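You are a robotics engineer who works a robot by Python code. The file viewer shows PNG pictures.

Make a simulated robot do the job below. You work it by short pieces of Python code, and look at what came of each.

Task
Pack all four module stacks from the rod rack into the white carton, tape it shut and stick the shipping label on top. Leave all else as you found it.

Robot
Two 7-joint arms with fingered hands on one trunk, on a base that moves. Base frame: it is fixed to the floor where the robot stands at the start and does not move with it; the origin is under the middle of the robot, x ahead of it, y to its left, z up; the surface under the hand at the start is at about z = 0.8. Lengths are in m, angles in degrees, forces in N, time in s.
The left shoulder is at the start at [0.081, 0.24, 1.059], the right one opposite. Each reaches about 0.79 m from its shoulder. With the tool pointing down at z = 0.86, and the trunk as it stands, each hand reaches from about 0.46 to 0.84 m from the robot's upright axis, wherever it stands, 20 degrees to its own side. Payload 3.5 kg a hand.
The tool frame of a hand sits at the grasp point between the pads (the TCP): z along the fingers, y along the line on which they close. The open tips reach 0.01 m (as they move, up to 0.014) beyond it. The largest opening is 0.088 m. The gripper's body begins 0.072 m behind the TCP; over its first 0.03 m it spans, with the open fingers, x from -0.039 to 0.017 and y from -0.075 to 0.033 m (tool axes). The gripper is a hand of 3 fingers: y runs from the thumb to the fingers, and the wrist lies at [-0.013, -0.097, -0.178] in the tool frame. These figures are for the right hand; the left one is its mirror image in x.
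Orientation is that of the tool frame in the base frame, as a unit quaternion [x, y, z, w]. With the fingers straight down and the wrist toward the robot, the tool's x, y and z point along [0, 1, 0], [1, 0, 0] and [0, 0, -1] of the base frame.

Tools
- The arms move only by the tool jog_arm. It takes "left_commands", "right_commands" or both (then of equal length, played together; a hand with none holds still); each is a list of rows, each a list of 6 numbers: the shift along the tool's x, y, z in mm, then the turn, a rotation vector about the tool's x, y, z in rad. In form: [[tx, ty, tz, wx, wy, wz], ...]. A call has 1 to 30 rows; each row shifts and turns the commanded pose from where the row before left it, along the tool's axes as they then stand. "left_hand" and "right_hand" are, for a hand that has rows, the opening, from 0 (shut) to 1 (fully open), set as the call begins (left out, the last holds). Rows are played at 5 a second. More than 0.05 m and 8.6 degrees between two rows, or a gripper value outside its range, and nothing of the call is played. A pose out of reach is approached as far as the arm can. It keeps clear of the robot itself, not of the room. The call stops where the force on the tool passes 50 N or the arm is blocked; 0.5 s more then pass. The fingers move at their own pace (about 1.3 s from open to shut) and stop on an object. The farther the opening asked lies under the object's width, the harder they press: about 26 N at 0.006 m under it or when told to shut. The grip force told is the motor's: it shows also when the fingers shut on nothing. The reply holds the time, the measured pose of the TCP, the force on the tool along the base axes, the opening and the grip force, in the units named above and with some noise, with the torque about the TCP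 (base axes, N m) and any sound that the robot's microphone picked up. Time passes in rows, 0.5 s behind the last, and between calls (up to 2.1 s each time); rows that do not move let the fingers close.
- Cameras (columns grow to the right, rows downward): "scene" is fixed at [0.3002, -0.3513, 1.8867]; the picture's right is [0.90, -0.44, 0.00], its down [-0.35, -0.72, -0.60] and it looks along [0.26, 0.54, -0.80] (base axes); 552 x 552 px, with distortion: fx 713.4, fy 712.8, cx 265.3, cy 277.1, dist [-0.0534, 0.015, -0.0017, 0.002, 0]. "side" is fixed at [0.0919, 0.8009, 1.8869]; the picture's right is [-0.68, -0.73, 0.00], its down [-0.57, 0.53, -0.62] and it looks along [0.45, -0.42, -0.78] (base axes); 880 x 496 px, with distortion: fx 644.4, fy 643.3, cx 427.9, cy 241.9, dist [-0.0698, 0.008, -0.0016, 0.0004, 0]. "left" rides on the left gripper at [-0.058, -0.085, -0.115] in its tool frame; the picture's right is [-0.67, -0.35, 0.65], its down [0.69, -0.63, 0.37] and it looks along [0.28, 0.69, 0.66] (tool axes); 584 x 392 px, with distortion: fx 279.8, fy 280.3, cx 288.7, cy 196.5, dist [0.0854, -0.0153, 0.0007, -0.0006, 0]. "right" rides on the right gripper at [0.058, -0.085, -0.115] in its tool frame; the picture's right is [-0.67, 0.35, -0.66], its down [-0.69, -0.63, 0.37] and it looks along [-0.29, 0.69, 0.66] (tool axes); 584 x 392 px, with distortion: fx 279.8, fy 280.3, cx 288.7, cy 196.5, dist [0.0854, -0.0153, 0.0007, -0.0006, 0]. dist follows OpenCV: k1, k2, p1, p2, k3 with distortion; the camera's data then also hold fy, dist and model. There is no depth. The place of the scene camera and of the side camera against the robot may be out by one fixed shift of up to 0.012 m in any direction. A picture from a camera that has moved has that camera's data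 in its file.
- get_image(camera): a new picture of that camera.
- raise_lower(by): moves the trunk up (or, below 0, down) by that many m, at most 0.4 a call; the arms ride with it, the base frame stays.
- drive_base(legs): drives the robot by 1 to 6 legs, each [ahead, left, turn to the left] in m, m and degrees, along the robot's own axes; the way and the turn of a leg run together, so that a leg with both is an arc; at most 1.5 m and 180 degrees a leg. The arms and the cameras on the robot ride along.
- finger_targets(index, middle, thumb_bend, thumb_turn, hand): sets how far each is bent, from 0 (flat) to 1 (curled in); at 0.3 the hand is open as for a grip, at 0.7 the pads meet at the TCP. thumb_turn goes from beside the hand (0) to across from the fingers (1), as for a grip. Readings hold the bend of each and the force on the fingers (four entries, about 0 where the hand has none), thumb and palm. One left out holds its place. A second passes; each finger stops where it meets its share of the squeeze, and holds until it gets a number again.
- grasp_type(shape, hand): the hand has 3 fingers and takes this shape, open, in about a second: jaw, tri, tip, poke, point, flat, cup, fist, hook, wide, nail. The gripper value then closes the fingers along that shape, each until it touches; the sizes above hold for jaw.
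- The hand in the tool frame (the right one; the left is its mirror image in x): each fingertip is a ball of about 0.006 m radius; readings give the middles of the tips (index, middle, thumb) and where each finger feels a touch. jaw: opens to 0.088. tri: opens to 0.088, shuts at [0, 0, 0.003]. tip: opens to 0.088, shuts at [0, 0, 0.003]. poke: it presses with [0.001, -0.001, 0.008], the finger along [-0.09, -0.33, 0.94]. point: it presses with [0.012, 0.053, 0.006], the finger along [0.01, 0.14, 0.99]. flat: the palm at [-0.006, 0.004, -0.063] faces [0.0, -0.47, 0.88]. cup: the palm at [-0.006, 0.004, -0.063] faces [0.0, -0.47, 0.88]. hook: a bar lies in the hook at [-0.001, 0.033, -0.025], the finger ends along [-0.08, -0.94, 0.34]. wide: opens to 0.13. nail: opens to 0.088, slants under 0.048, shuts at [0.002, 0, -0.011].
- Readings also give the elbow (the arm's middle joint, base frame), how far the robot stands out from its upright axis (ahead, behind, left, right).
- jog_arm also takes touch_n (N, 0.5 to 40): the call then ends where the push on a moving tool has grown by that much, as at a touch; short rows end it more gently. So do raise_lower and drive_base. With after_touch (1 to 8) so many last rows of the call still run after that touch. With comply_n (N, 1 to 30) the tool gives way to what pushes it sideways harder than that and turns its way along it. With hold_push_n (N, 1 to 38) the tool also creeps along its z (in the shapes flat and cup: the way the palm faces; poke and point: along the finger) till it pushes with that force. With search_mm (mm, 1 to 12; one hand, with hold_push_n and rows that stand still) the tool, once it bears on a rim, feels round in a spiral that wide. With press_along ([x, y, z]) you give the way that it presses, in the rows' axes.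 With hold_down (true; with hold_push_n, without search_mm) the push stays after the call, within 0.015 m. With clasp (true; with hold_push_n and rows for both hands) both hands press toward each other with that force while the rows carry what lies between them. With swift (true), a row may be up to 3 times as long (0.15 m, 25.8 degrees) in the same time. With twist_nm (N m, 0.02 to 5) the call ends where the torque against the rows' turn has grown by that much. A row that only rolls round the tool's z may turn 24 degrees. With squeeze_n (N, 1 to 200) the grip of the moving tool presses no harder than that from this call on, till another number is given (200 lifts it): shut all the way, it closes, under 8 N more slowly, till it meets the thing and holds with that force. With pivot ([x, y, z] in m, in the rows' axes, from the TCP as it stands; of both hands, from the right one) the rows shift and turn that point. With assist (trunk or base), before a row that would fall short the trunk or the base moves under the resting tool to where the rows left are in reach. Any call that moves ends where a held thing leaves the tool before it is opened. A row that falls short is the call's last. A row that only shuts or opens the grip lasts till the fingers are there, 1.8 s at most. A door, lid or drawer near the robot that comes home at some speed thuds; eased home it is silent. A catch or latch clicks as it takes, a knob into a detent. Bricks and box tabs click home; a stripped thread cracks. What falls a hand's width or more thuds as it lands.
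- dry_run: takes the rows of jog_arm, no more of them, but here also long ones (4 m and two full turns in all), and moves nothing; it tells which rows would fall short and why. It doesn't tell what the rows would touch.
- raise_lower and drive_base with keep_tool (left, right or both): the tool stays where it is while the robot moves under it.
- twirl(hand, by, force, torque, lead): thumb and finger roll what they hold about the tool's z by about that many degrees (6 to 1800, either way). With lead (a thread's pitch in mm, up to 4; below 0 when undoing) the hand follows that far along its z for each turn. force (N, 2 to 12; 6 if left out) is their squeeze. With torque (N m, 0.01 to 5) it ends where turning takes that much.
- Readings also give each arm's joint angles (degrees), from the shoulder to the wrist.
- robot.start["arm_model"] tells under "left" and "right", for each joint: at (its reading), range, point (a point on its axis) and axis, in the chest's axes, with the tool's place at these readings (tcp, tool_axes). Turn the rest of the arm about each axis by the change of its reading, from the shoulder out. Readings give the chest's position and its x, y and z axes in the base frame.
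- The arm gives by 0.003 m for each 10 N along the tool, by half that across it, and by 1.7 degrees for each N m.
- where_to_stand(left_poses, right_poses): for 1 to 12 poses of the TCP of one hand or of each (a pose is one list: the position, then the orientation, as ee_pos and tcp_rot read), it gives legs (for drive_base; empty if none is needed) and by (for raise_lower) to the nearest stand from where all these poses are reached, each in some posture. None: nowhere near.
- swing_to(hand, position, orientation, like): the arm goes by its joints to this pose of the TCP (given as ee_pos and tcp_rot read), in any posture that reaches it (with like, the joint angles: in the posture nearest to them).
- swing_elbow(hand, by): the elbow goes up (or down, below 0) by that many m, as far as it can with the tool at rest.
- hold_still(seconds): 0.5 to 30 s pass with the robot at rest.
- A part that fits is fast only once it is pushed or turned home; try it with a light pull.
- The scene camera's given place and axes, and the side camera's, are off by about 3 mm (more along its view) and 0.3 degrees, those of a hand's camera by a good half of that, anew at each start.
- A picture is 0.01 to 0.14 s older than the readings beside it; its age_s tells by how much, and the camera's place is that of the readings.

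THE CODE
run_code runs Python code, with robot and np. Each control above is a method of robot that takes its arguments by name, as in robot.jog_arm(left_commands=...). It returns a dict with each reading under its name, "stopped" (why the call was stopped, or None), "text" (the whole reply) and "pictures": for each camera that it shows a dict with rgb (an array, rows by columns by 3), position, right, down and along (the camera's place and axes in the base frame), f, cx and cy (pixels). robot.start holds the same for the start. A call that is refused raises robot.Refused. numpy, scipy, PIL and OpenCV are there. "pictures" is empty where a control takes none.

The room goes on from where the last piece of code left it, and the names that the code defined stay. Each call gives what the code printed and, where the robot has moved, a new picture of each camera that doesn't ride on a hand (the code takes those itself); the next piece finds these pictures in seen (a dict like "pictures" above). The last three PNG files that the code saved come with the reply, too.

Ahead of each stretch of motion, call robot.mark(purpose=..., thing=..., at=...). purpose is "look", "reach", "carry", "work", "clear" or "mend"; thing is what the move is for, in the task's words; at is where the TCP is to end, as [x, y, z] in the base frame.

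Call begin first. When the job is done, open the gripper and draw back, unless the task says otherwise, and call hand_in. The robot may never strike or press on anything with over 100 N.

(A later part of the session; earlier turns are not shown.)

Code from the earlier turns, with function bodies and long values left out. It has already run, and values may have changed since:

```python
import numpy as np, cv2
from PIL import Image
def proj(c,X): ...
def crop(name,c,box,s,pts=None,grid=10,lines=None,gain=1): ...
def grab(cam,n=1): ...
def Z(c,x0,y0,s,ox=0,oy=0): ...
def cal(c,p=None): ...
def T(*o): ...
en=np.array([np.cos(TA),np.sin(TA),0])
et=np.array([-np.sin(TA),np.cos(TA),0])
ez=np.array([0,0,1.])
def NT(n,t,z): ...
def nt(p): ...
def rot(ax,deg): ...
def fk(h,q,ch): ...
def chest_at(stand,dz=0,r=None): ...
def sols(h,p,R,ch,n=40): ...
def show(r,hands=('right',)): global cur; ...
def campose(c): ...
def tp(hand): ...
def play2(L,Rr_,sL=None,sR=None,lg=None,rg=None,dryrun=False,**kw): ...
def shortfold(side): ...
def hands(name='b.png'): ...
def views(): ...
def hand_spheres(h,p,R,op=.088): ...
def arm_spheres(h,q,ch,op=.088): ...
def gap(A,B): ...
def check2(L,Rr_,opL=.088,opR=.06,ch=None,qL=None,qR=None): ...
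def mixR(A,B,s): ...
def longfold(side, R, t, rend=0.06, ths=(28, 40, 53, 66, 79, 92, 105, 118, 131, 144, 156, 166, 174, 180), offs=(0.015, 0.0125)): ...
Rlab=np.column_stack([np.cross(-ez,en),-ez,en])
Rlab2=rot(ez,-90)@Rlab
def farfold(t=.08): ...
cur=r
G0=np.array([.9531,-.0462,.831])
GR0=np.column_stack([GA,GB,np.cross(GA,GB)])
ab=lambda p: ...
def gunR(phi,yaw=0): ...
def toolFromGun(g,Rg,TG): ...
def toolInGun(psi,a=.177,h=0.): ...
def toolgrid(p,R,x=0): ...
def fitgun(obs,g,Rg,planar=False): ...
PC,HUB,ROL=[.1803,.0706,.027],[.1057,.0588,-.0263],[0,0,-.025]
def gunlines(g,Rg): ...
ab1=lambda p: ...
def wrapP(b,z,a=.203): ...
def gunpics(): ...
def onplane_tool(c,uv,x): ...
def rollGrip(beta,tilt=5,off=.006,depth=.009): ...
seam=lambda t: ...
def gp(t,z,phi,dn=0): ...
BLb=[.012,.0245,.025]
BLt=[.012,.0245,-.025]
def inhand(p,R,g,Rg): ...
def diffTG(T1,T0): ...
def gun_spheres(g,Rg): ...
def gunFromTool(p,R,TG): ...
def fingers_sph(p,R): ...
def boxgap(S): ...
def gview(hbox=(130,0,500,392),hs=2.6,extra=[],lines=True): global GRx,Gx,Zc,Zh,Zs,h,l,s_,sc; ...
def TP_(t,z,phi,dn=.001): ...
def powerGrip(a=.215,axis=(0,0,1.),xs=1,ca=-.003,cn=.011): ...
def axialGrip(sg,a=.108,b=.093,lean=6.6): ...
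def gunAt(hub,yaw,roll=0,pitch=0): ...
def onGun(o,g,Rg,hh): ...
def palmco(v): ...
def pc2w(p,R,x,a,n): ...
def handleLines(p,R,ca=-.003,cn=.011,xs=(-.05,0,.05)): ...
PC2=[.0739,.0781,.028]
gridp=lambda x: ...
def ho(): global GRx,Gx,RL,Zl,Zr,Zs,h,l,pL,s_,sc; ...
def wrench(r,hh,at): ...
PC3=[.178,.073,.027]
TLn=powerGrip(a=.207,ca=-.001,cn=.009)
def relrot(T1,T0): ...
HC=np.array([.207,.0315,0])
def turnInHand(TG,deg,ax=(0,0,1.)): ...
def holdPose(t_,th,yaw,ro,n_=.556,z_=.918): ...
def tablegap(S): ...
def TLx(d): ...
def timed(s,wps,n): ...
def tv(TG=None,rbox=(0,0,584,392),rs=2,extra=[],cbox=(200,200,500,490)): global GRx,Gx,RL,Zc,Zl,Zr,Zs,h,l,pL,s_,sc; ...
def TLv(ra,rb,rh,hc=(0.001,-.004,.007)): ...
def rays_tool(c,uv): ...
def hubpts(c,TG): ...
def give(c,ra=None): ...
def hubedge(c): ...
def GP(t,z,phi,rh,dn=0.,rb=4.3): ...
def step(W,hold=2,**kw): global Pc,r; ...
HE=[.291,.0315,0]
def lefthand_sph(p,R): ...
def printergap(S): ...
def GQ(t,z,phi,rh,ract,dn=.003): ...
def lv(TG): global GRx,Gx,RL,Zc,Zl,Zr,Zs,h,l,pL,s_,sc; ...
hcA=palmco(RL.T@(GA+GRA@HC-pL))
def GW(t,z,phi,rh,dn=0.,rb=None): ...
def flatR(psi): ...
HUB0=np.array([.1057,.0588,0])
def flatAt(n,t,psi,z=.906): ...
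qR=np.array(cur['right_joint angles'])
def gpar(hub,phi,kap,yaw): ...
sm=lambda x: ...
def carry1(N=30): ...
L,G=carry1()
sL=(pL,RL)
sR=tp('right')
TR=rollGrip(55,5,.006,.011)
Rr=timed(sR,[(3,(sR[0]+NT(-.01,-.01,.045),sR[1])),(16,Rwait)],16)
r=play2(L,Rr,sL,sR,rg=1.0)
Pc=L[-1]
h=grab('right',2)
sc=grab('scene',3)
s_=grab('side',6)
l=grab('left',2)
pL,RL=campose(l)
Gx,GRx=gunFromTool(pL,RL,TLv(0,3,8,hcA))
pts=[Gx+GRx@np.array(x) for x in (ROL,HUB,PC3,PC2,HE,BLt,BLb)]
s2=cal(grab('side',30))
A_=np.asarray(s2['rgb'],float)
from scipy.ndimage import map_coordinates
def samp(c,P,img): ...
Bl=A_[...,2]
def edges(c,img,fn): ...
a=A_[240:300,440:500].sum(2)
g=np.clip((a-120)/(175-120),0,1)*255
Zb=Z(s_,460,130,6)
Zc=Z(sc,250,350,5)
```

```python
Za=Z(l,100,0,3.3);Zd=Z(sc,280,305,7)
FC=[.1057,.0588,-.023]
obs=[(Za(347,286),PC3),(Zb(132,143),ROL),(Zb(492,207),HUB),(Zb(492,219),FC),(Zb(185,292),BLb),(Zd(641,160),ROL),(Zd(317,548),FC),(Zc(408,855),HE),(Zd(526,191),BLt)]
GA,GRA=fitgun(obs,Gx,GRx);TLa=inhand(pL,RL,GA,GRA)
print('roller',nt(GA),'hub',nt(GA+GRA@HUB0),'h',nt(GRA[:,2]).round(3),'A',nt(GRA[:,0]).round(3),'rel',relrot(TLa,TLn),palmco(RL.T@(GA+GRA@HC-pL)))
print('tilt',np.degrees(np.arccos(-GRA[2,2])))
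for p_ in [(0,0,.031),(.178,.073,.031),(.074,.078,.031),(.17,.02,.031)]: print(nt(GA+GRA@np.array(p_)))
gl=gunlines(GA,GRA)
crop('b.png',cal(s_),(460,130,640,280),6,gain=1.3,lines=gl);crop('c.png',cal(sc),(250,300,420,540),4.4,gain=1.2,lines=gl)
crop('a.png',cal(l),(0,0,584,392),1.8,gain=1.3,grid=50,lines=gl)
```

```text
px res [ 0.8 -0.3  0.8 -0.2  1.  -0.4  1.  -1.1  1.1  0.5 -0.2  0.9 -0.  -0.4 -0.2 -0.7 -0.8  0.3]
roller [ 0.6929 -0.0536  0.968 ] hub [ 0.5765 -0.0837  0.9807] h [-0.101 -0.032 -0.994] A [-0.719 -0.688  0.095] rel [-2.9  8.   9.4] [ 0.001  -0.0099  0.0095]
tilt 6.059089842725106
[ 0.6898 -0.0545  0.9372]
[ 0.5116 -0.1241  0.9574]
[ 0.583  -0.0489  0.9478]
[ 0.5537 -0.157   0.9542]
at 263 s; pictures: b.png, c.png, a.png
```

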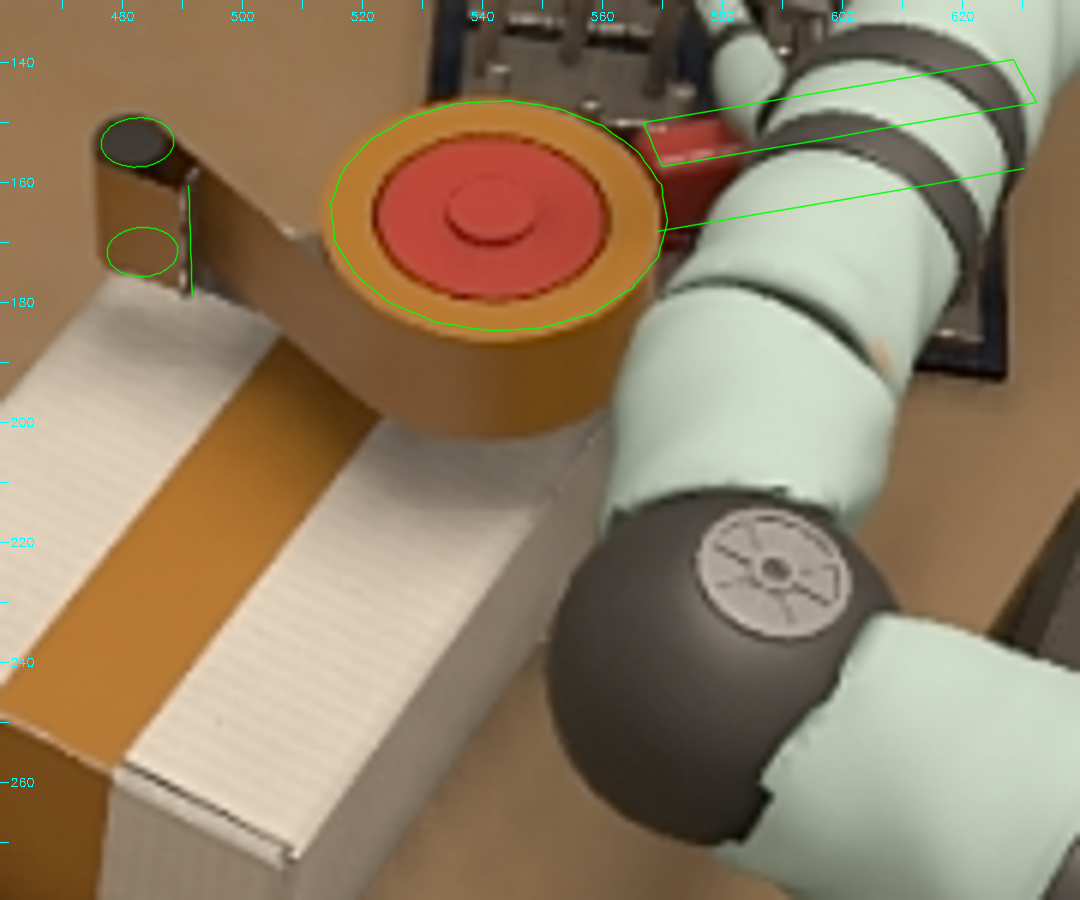

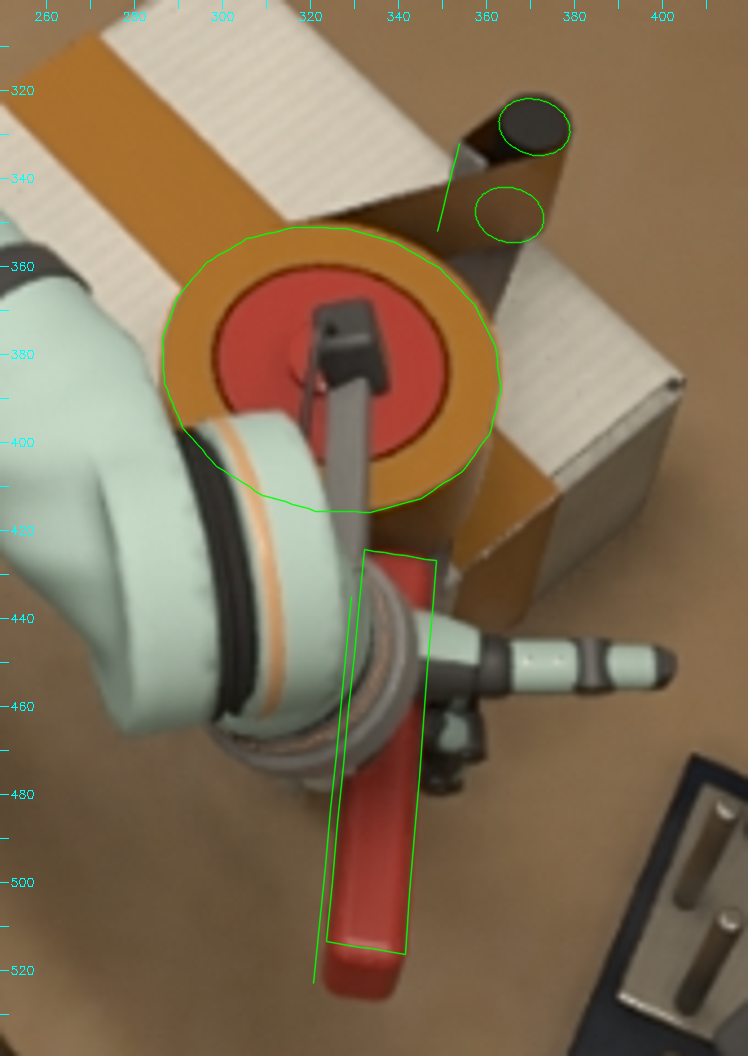

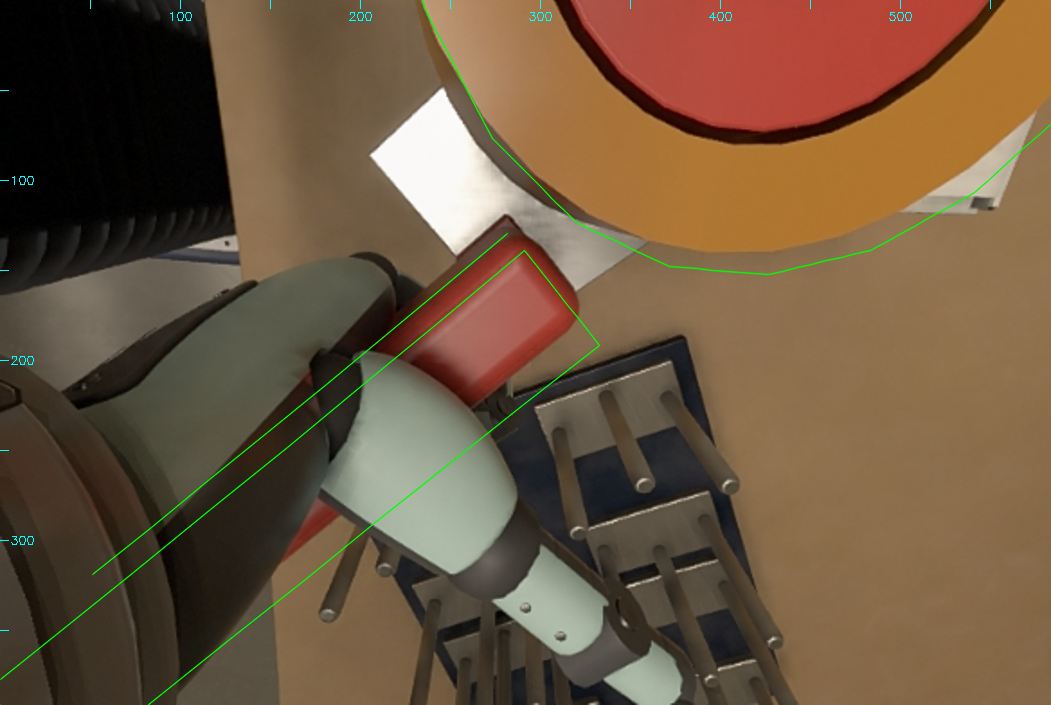

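```python
hcB=palmco(RL.T@(GA+GRA@HC-pL));TLs=TLv(-2.9,6.2,9.4,hcB)
gC,RgC=flatAt(.578,-.082,-135,z=.9065)
Pd=toolFromGun(gC,RgC,TLs);print(nt(Pd[0]),nt(Pc[0]-pL))
W=timed(Pc,[(4,(Pd[0]+ez*.008,Pd[1])),(7,Pd)],7)
print([boxgap(lefthand_sph(*w)) for w in W])
robot.mark(purpose='carry',thing='tape gun, rested on the carton for the other hand',at=[float(x) for x in Pd[0]])
step(W,hold=2)
print(nt(np.array(r['left_moment'])))
```

```text
[ 0.569  -0.1983  0.9046] [ 0.0022 -0.0019  0.0027]
[0.0451, 0.0364, 0.0294, 0.0253, 0.0224, 0.0213, 0.0206]
t 265.1 stopped: None | base [0.0236, -0.1144, 11.8]
left ntz [ 0.5679 -0.2001  0.906 ] z [ 0.76 -0.49 -0.43] y [-0.29  0.33 -0.9 ] F [ 0.3 -0.6  3.4] M [ 0.14  0.3  -0.05] w 0.053 g 30.7 ff [21.3, 15.1, 0.0, 0.0, 9.2, 15.6] q [102  30 -75  96  92 -91 -99]
  > left_mean force: [0.85, -0.29, 3.65]
  > left_touch: [[-0.0017, -0.0075, -0.0468], [0.0055, -0.0076, -0.0488], [-0.0072, -0.0187, -0.0603]]
  > right_mean force: [0.09, 0.07, 0.02]
  > left joints allow a turn about the tool's z of: [160.0, -170.0]
contact F [ 0.77 -0.46  7.75] right [0.1  0.05 0.02]
[ 0.1432  0.2971 -0.05  ]
at 265 s; pictures: scene, side
```

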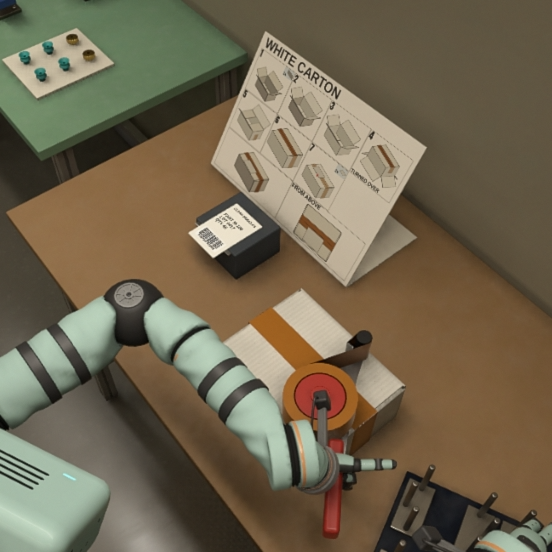

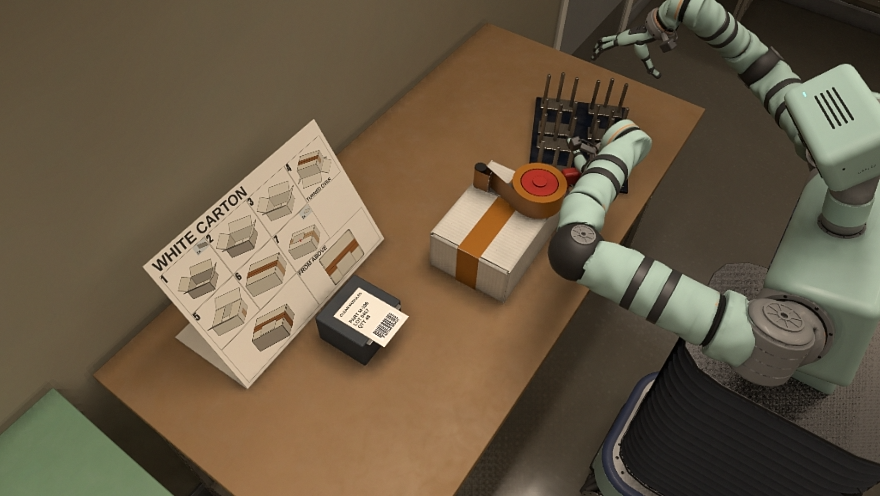

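```python
print(nt(Rlab.T));print(nt(Rlab2.T))
sc=grab('scene',6);s_=grab('side',6)
LC=np.array([[.661,.502,.877],[.679,.426,.877],[.567,.400,.877],[.549,.475,.877]]);print(nt(LC))
crop('a.png',cal(sc),(180,185,290,285),9,gain=1.1,pts=LC);crop('b.png',cal(s_),(310,270,420,370),9,gain=1.1,pts=LC)
def Rl(yaw,pitch): return rot(ez,yaw)@rot(et,pitch)@np.column_stack([np.cross(-ez,en),-ez,en])
qL=np.array(cur['left_joint angles'])
for stand in [(0,-.117,11.8),(.08,-.14,11.8),(.155,-.145,11.8),(.155,-.10,11.8)]:
    ch=chest_at(stand);print(stand)
    for nm,P in [('pick',(NT(.645,.316,.877),Rl(0,0))),('pick-20',(NT(.645,.316,.877),Rl(20,0))),('place',(NT(.585,.04,.935),Rl(-88,16)))]:
        S=sorted(sols('left',*P,ch,30),key=lambda q:np.abs(q-qL).sum())
        print('  ',nm,[(np.round(q).astype(int).tolist(),nt(fk('left',q,ch)[2][3]).round(2).tolist()) for q in S[:2]])
    PF=toolFromGun(G0,GR0,TR);S=sorted(sols('right',*PF,ch,20),key=lambda q:np.abs(q-qR).sum());print('   gun',nt(PF[0]),[np.round(q).astype(int).tolist() for q in S[:2]])
```

```text
[[ 0. -1.  0.]
 [ 0.  0. -1.]
 [ 1. -0.  0.]]
[[-1. -0.  0.]
 [ 0.  0. -1.]
 [ 0. -1.  0.]]
[[0.7491 0.3575 0.877 ]
 [0.7513 0.2795 0.877 ]
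 [0.6363 0.2767 0.877 ]
 [0.6339 0.3538 0.877 ]]
(0, -0.117, 11.8)
   pick [([85, 92, -95, 101, 39, -26, -95], [0.23, 0.39, 1.11]), ([49, 87, -48, 100, 55, -37, -117], [0.21, 0.4, 1.05])]
   pick-20 [([88, 85, -95, 104, 44, -56, -69], [0.26, 0.37, 1.11]), ([38, 63, -19, 102, 47, -78, -102], [0.22, 0.36, 0.94])]
   place [([60, 32, 3, 86, 134, -151, -170], [0.34, 0.22, 0.91]), ([101, 73, -90, 87, 156, -69, 133], [0.32, 0.32, 1.13])]
   gun [ 0.8725 -0.3538  0.8395] []
(0.08, -0.14, 11.8)
   pick [([47, 105, -60, 114, 31, -25, -91], [0.23, 0.38, 1.12]), ([107, 104, -125, 114, 14, -23, -74], [0.25, 0.37, 1.15])]
   pick-20 [([57, 98, -65, 119, 40, -59, -69], [0.26, 0.38, 1.1]), ([19, 43, 12, 117, 47, -91, -121], [0.23, 0.3, 0.84])]
   place [([47, 40, 5, 106, 144, -146, -163], [0.37, 0.26, 0.89]), ([85, 86, -71, 108, 147, -69, 142], [0.34, 0.35, 1.11])]
   gun [ 0.8725 -0.3538  0.8395] []
(0.155, -0.145, 11.8)
   pick [([9, 28, 37, 125, 73, -96, -159], [0.25, 0.25, 0.8]), ([94, 118, -116, 127, 6, -24, -73], [0.25, 0.37, 1.15])]
   pick-20 [([39, 110, -56, 132, 30, -57, -56], [0.29, 0.38, 1.14]), ([122, 110, -142, 132, 24, -57, -56], [0.29, 0.37, 1.15])]
   place [([35, 53, 5, 123, 142, -126, -170], [0.38, 0.31, 0.9]), ([37, 41, 12, 123, 155, -152, -150], [0.4, 0.27, 0.86])]
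   gun [ 0.8725 -0.3538  0.8395] [[76, 26, -7, 47, 75, -97, -3], [80, 10, 35, 48, 40, -107, -14]]
(0.155, -0.1, 11.8)
   pick [([89, 114, -110, 133, 11, -35, -69], [0.27, 0.42, 1.15]), ([14, 18, 36, 132, 68, -106, -156], [0.27, 0.24, 0.77])]
   pick-20 [([7, 44, 11, 135, 47, -99, -109], [0.25, 0.35, 0.84]), ([4, 81, -5, 135, 45, -82, -78], [0.27, 0.43, 1.0])]
   place [([41, 55, -5, 126, 134, -115, -170], [0.4, 0.35, 0.92]), ([41, 34, 7, 126, 153, -156, -140], [0.42, 0.28, 0.85])]
   gun [ 0.8725 -0.3538  0.8395] [[78, 17, 29, 45, 49, -107, -16], [90, 49, -71, 45, 124, -67, -13]]
at 265 s; pictures: a.png, b.png
```

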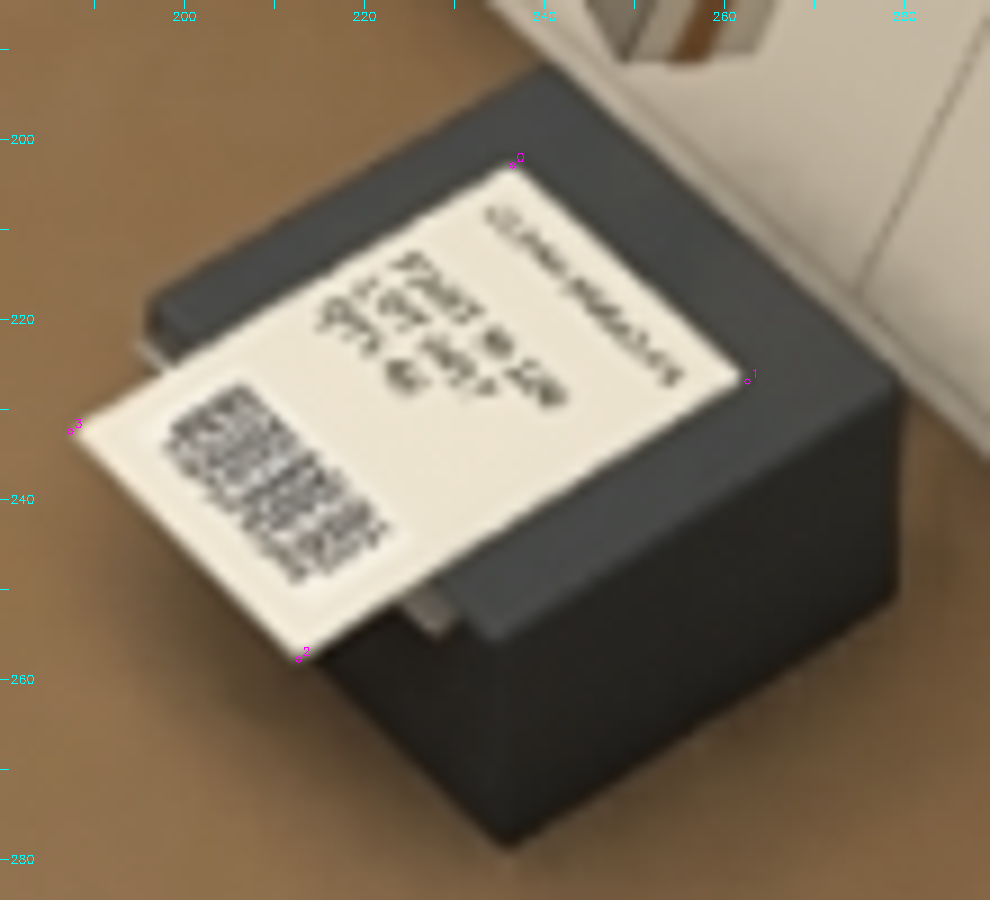

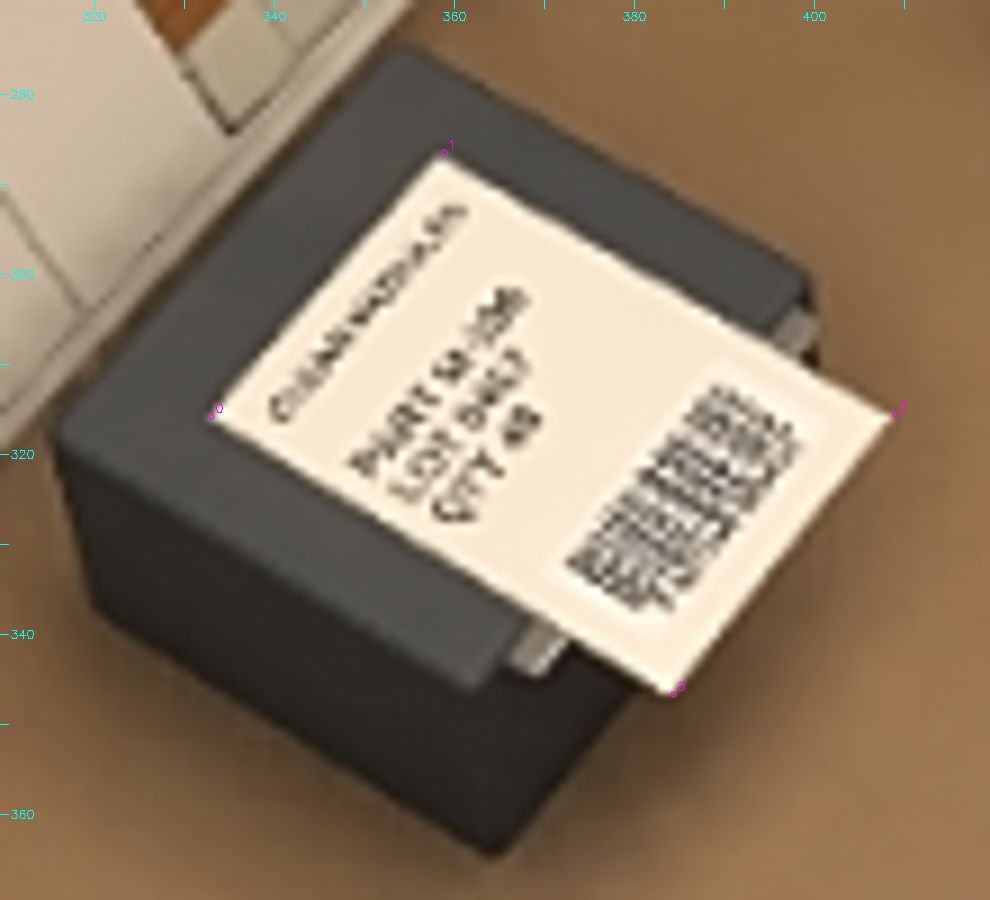

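```python
robot.mark(purpose='clear',thing='tape gun',at=[float(x) for x in Pc[0]])
r=show(robot.finger_targets(index=.27,middle=.27,thumb_bend=0.,hand='left'),('left',))
print(r['left_bend'],r['left_fingertips'])
l=grab('left',2);sc=grab('scene',3);s_=grab('side',3);print(l['r'].get('left_bend'))
gl=gunlines(gC,RgC)
crop('a.png',cal(l),(0,0,584,392),1.8,gain=1.3,grid=50,lines=gl)
crop('b.png',cal(s_),(460,130,640,280),6,gain=1.3,lines=gl);crop('c.png',cal(sc),(250,310,420,550),4.4,gain=1.2,lines=gl)
```

```text
t 266.4 stopped: None | base [0.0235, -0.1144, 11.8]
left ntz [ 0.5677 -0.2001  0.9064] z [ 0.76 -0.49 -0.43] y [-0.29  0.33 -0.9 ] F [0.7 0.3 4.2] M [ 0.16  0.22 -0.03] w 0.0558 g 2.7 ff [0.0, 0.0, 0.0, 0.1, 4.1, 1.5] q [103  30 -75  96  92 -91 -99]
  > left_mean force: [0.36, -0.11, 4.01]
  > left_touch: [-, -, [-0.0074, -0.0188, -0.0617]]
  > right_mean force: [0.07, -0.39, 0.18]
[0.76, 0.75, 0.12, 0.94] [[-0.0067, 0.0078, -0.0158], [0.008, 0.0094, -0.0132], [-0.0062, -0.0618, -0.0041]]
None
at 266 s; pictures: scene, side, a.png, b.png, c.png
```

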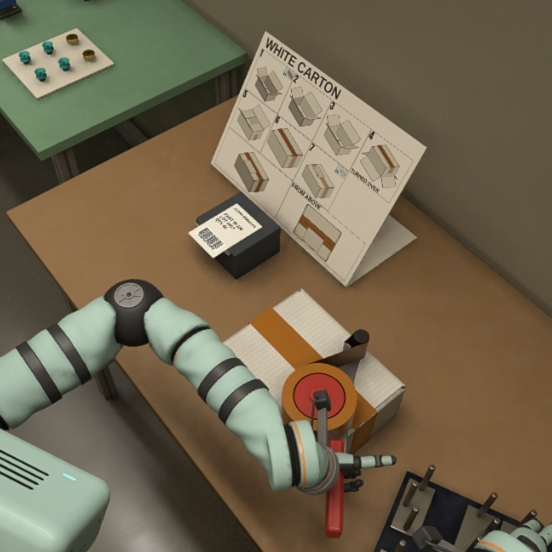

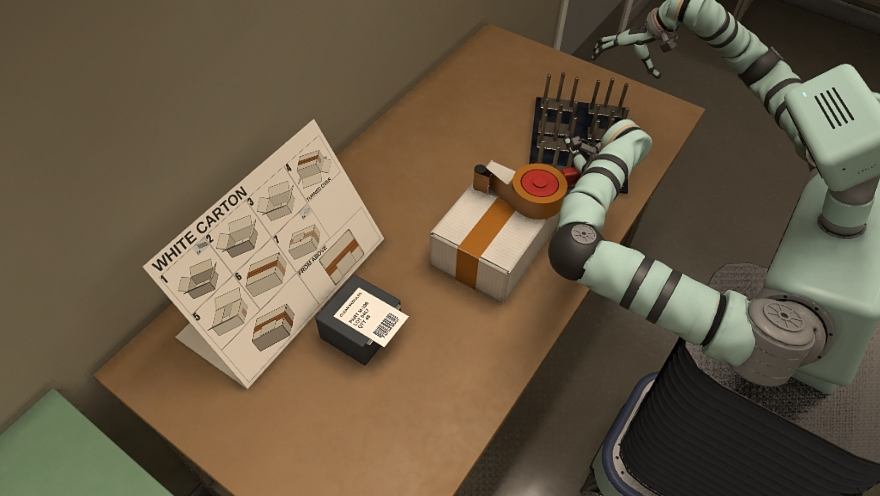

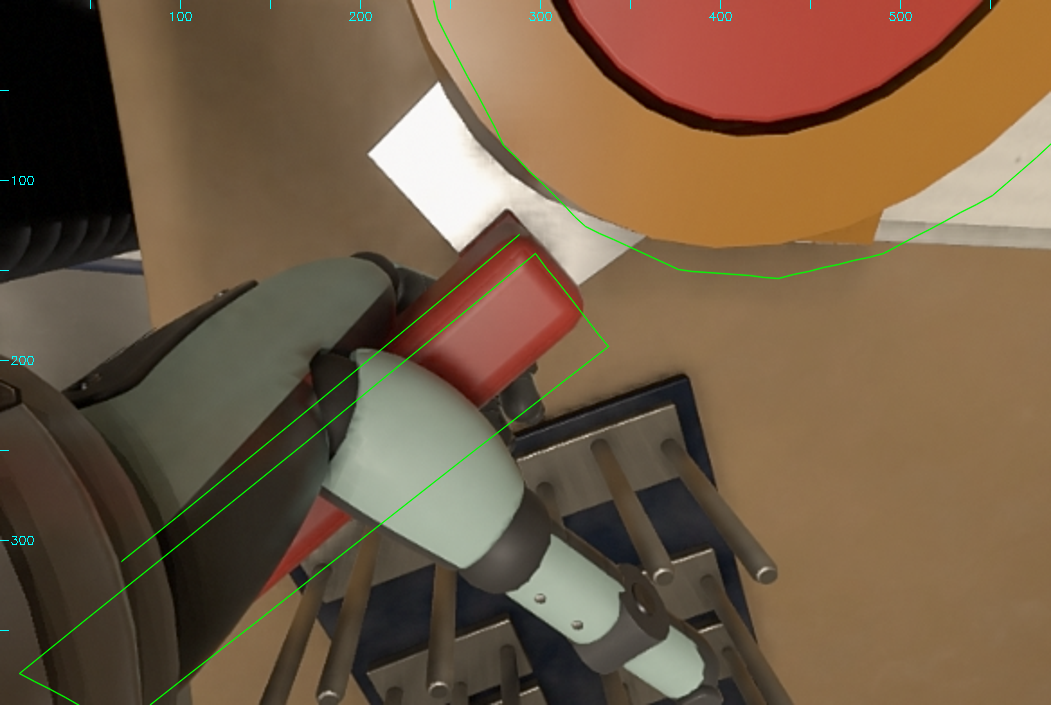

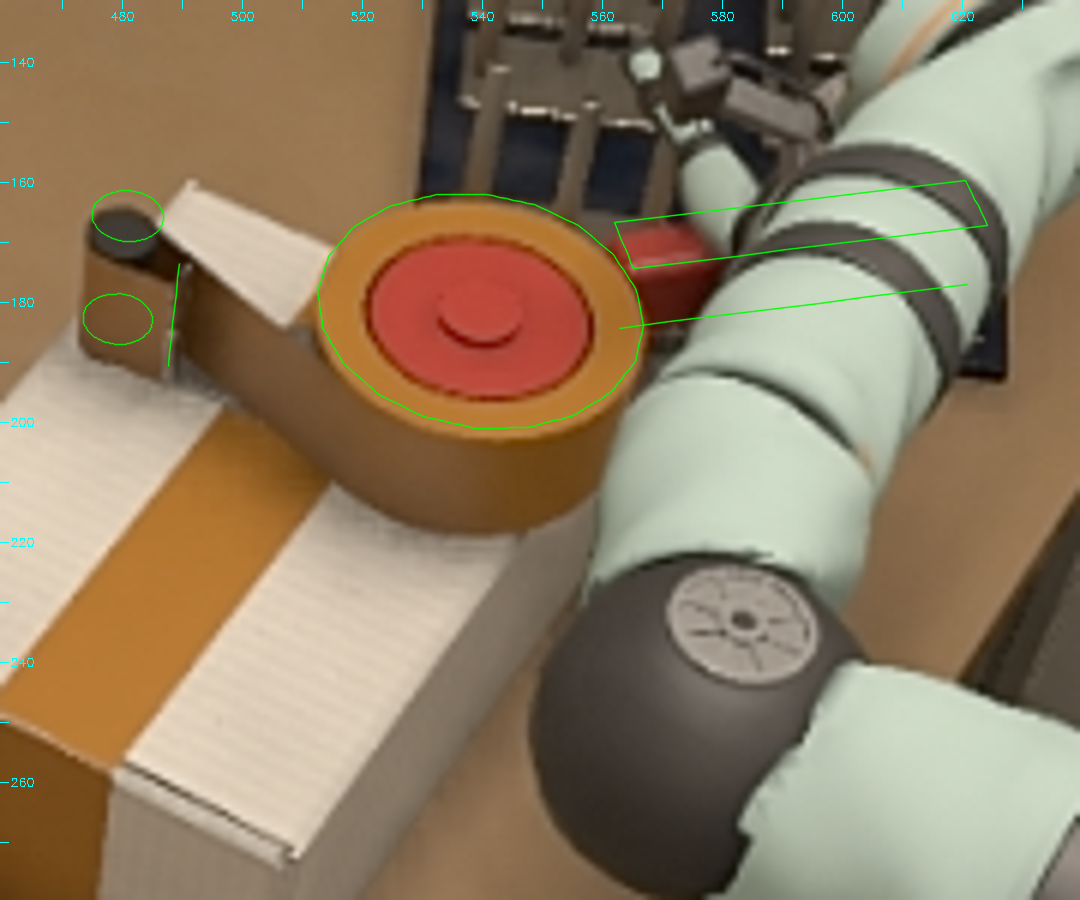

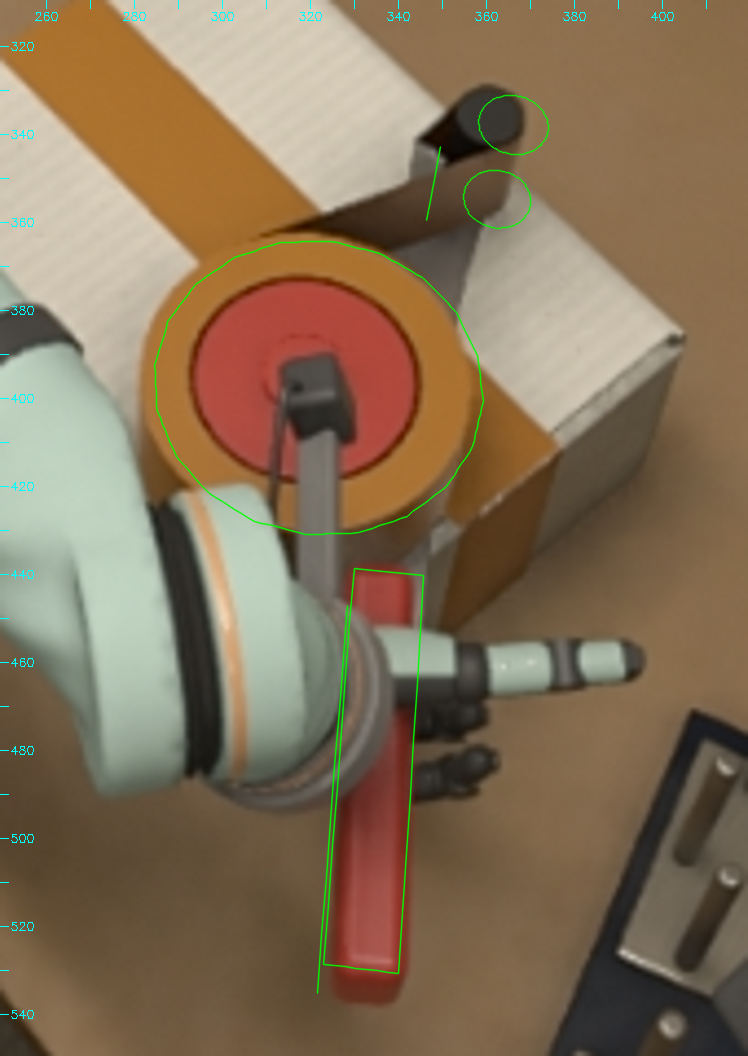

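```python
W=timed(Pc,[(4,(Pc[0]+ez*.006,Pc[1]))],4)
step(W,hold=0);print(r['left_bend'],r['left_fingertips'])
pL,RL=tp('left')
for tip in r['left_fingertips']: print(RgC.T@(pL+RL@np.array(tip)-gC))
```

```text
t 267.9 stopped: stopped in row 4 (left hand): the held thing left the tool; the commanded pose is now the measured one | base [0.0235, -0.1144, 11.8]
left ntz [ 0.5678 -0.2003  0.9108] z [ 0.76 -0.49 -0.42] y [-0.29  0.32 -0.9 ] F [-0.1  1.2 -0.6] M [-0.01  0.    0.04] w 0.0826 g 0.0 ff [0.1, 0.0, 0.0, 0.0, 0.0, 0.2] q [103  30 -75  97  92 -90 -99]
  > left joints allow a turn about the tool's z of: [160.0, -170.0]
  > stopped in row 4 (left hand): the held thing left the tool; the commanded pose is now the measured one
contact F [-0.05  1.24  3.5 ] right [0.16 0.78 0.  ]
[0.48, 0.28, 0.0, 0.94] [[-0.006, 0.0312, 0.0023], [0.0102, 0.0526, 0.0035], [-0.0095, -0.0665, -0.0068]]
[ 0.1899 -0.0034  0.0553]
[0.2051 0.0022 0.0767]
[ 0.1901 -0.037  -0.037 ]
at 268 s; pictures: scene, side
```

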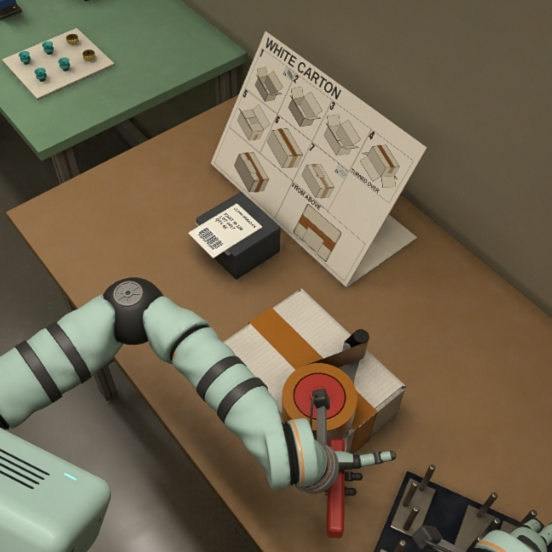

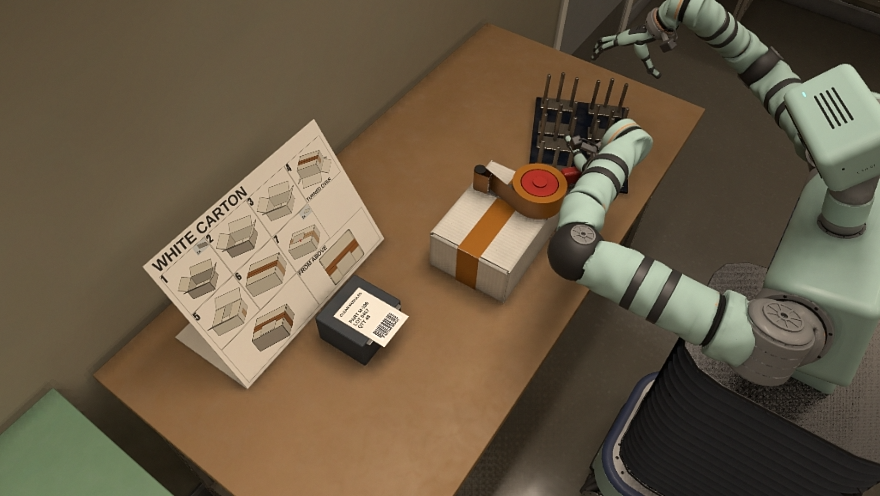

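```python
sc=grab('scene',4);s_=grab('side',4);l=grab('left',2)
def ringfit(c,cen,rad,chan,thr=None,n=48,ang=None):
    pass
gl=gunlines(gC,RgC)
crop('b.png',cal(s_),(460,130,640,280),6,gain=1.3);crop('c.png',cal(sc),(270,315,390,445),8,gain=1.2)
crop('a.png',cal(l),(100,0,400,260),3.3,gain=1.3,grid=20)
```

```text
at 268 s; pictures: b.png, c.png, a.png
```

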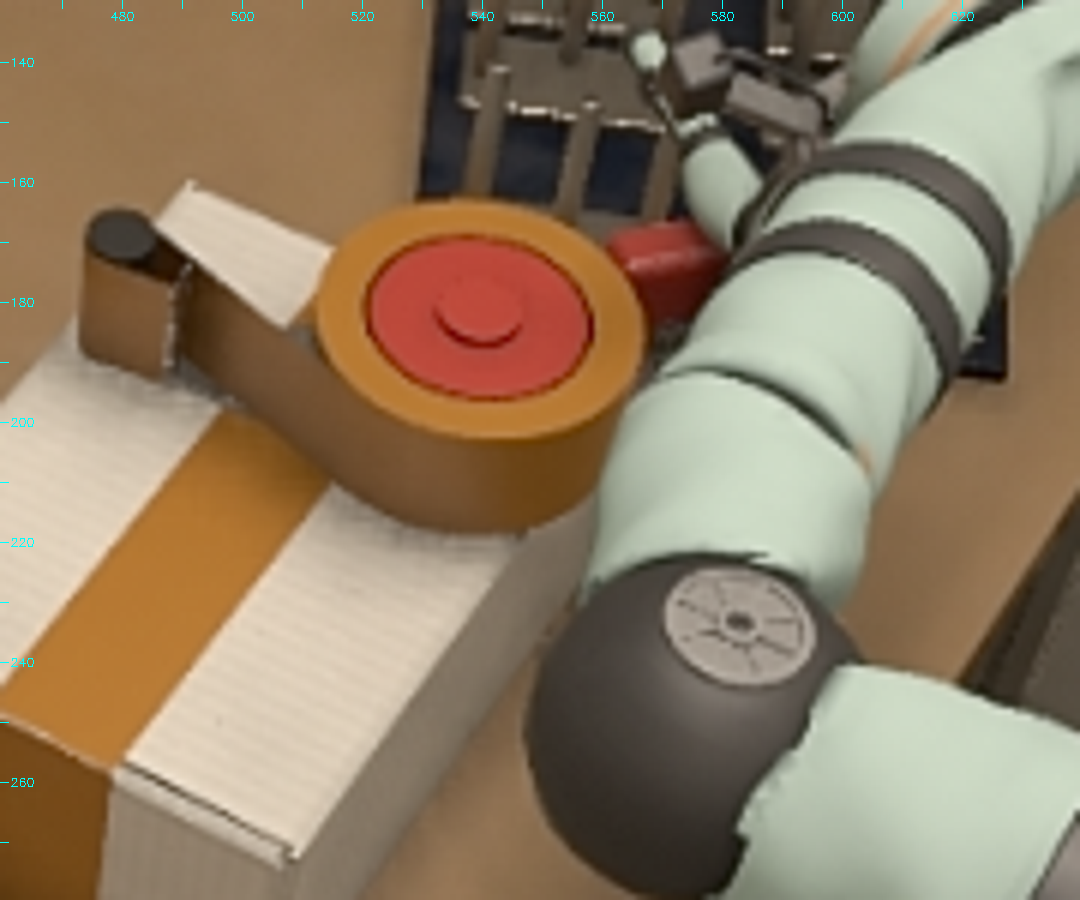

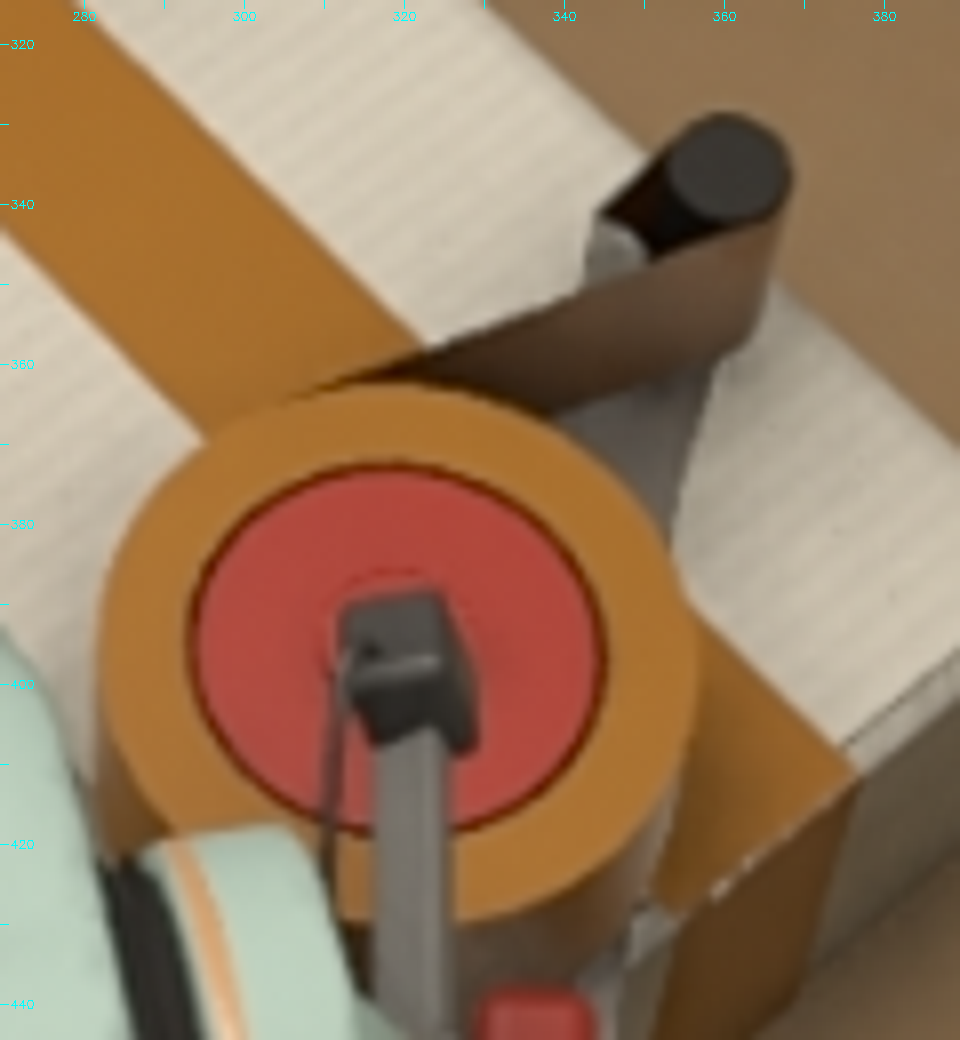

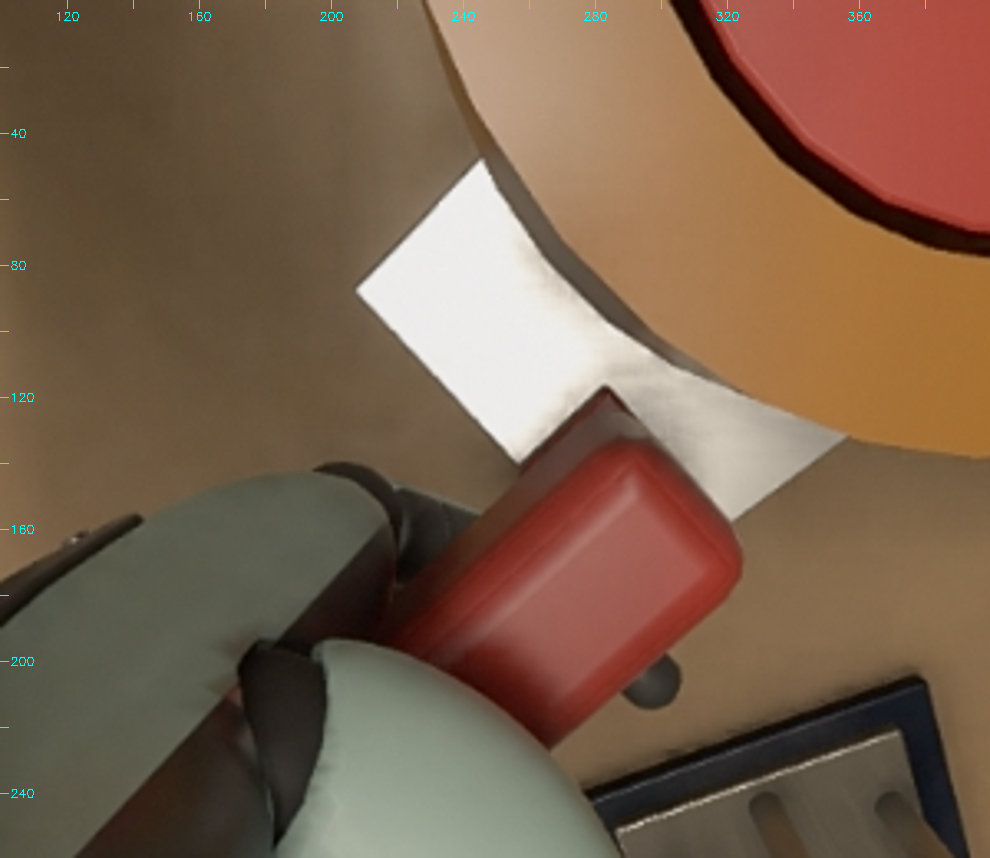

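```python
Za=Z(l,100,0,3.3);Zb=Z(s_,460,130,6);Zd=Z(sc,270,315,8)
obs=[(Za(356,290),PC3),(Zb(122,236),ROL),(Zb(479,317),FC),(Zd(730,168),ROL),(Zd(398,647),FC)]
gC,RgC=fitgun(obs,gC,RgC,planar=True);print(nt(gC),nt(gC+RgC@HUB0),nt(RgC[:,0]))
print(nt(T(Zb(479,317),Zd(398,647))[0]),nt(T(Zb(122,236),Zd(730,168))[0]))
sL=tp('left');sR=tp('right');A_g,B_g=RgC[:,0],RgC[:,1]
p0,R0=sL
Lwait=(NT(.55,.30,1.03),Rl(15,12))
L=timed(sL,[(2.5,(p0+A_g*.012+B_g*.014+ez*.003,R0)),(6,(p0+A_g*.016+B_g*.072+ez*.016,R0)),(10,(p0+A_g*.005+B_g*.105+ez*.125,R0)),(24,Lwait)],24)
PRp=toolFromGun(gC,RgC,TR);Rpre=(PRp[0]+ez*.055,PRp[1])
Rr=timed(sR,[(11,sR),(24,(PRp[0]+ez*.075+NT(0,-.01,0),PRp[1])),(27,Rpre)],27)
qa,qb=check2(L,Rr,opR=.13)
for i in range(0,27,2): print(i,np.round(qa[i]).astype(int),nt(L[min(i,23)][0]).round(3),'gun',gap(hand_spheres('left',*L[min(i,23)]),gun_spheres(gC,RgC)),'box',boxgap(hand_spheres('left',*L[min(i,23)])),np.round(qb[i]).astype(int),gap(hand_spheres('right',*Rr[i],.13),gun_spheres(gC,RgC))[0])
play2(L,Rr,sL,sR,dryrun=True);
```

```text
px res [ 1.5 -0.8  1.7 -0.1  1.8 -0.2 -0.8  1.4 -0.4  2.3]
[ 0.6881 -0.0419  0.9375] [ 0.5735 -0.0806  0.9375] [-0.672  -0.7405  0.    ]
[ 0.5763 -0.0782  0.9604] [ 0.6911 -0.0405  0.9616]
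err 0.0 0.0 margin 11 36 gap (0.135, 13, 14) at 0 qL [ 94. 107. -71. 121.  95. -76. -99.] qR [ 122.   32.  -81.   83.  111. -104.  118.]
0 [103  31 -75  99  92 -91 -97] [ 0.559 -0.199  0.912] gun (-0.01, 9, 15) box 0.024 [  77   69  -24  104  116 -128   88] 0.182
2 [103  33 -76 104  93 -92 -93] [ 0.54  -0.192  0.916] gun (0.004, 6, 15) box 0.0278 [  81   73  -31  104  115 -120   85] 0.182
4 [105  37 -76 112  94 -93 -89] [ 0.516 -0.173  0.924] gun (0.009, 2, 15) box 0.0305 [  83   75  -36  104  115 -116   84] 0.182
6 [108  42 -75 118 100 -95 -86] [ 0.498 -0.155  0.955] gun (0.016, 0, 19) box 0.0409 [  86   77  -40  104  115 -112   83] 0.182
8 [115  47 -72 119 110 -96 -88] [ 0.49  -0.139  1.007] gun (0.041, 0, 5) box 0.0717 [  88   78  -43  104  115 -110   82] 0.182
10 [117  55 -71 123 114 -97 -87] [ 0.49  -0.101  1.034] gun (0.044, 0, 5) box 0.0916 [  90   78  -46  105  114 -109   83] 0.174
12 [115  65 -72 128 112 -96 -85] [ 0.499 -0.04   1.034] gun (0.05, 1, 6) box 0.0861 [  96   74  -52  106  114 -110   90] 0.14
14 [112  75 -71 132 110 -95 -85] [0.508 0.022 1.034] gun (0.074, 1, 6) box 0.0802 [ 102   68  -59  106  113 -110   98] 0.103
16 [108  85 -71 133 107 -93 -87] [0.518 0.084 1.033] gun (0.118, 1, 7) box 0.075 [ 108   62  -65  104  113 -110  105] 0.077
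18 [104  94 -70 132 103 -89 -90] [0.527 0.146 1.032] gun (0.167, 1, 7) box 0.0771 [ 114   54  -71  100  112 -109  110] 0.069
20 [ 99 101 -70 129 100 -84 -94] [0.536 0.207 1.031] gun (0.221, 1, 7) box 0.1116 [ 118   47  -75   95  113 -108  114] 0.071
22 [ 96 106 -71 124  96 -78 -97] [0.545 0.269 1.03 ] gun (0.273, 4, 7) box 0.1553 [ 121   38  -78   88  113 -107  116] 0.05
24 [ 94 107 -71 121  95 -76 -99] [0.55 0.3  1.03] gun (0.299, 4, 7) box 0.1792 [ 122   33  -80   83  112 -105  117] 0.04
26 [ 94 107 -71 121  95 -76 -99] [0.55 0.3  1.03] gun (0.299, 4, 7) box 0.1792 [ 122   32  -81   83  111 -104  118] 0.028
every row is in reach
left fingertips at the last pose, as now bent (base frame): [[0.472, 0.407, 1.001], [0.476, 0.392, 0.979], [0.481, 0.415, 1.098]]
right fingertips at the last pose, as now bent (base frame): [[0.641, 0.048, 1.005], [0.642, 0.034, 1.004], [0.501, 0.032, 1.019]]
at 268 s; pictures: scene, side
```

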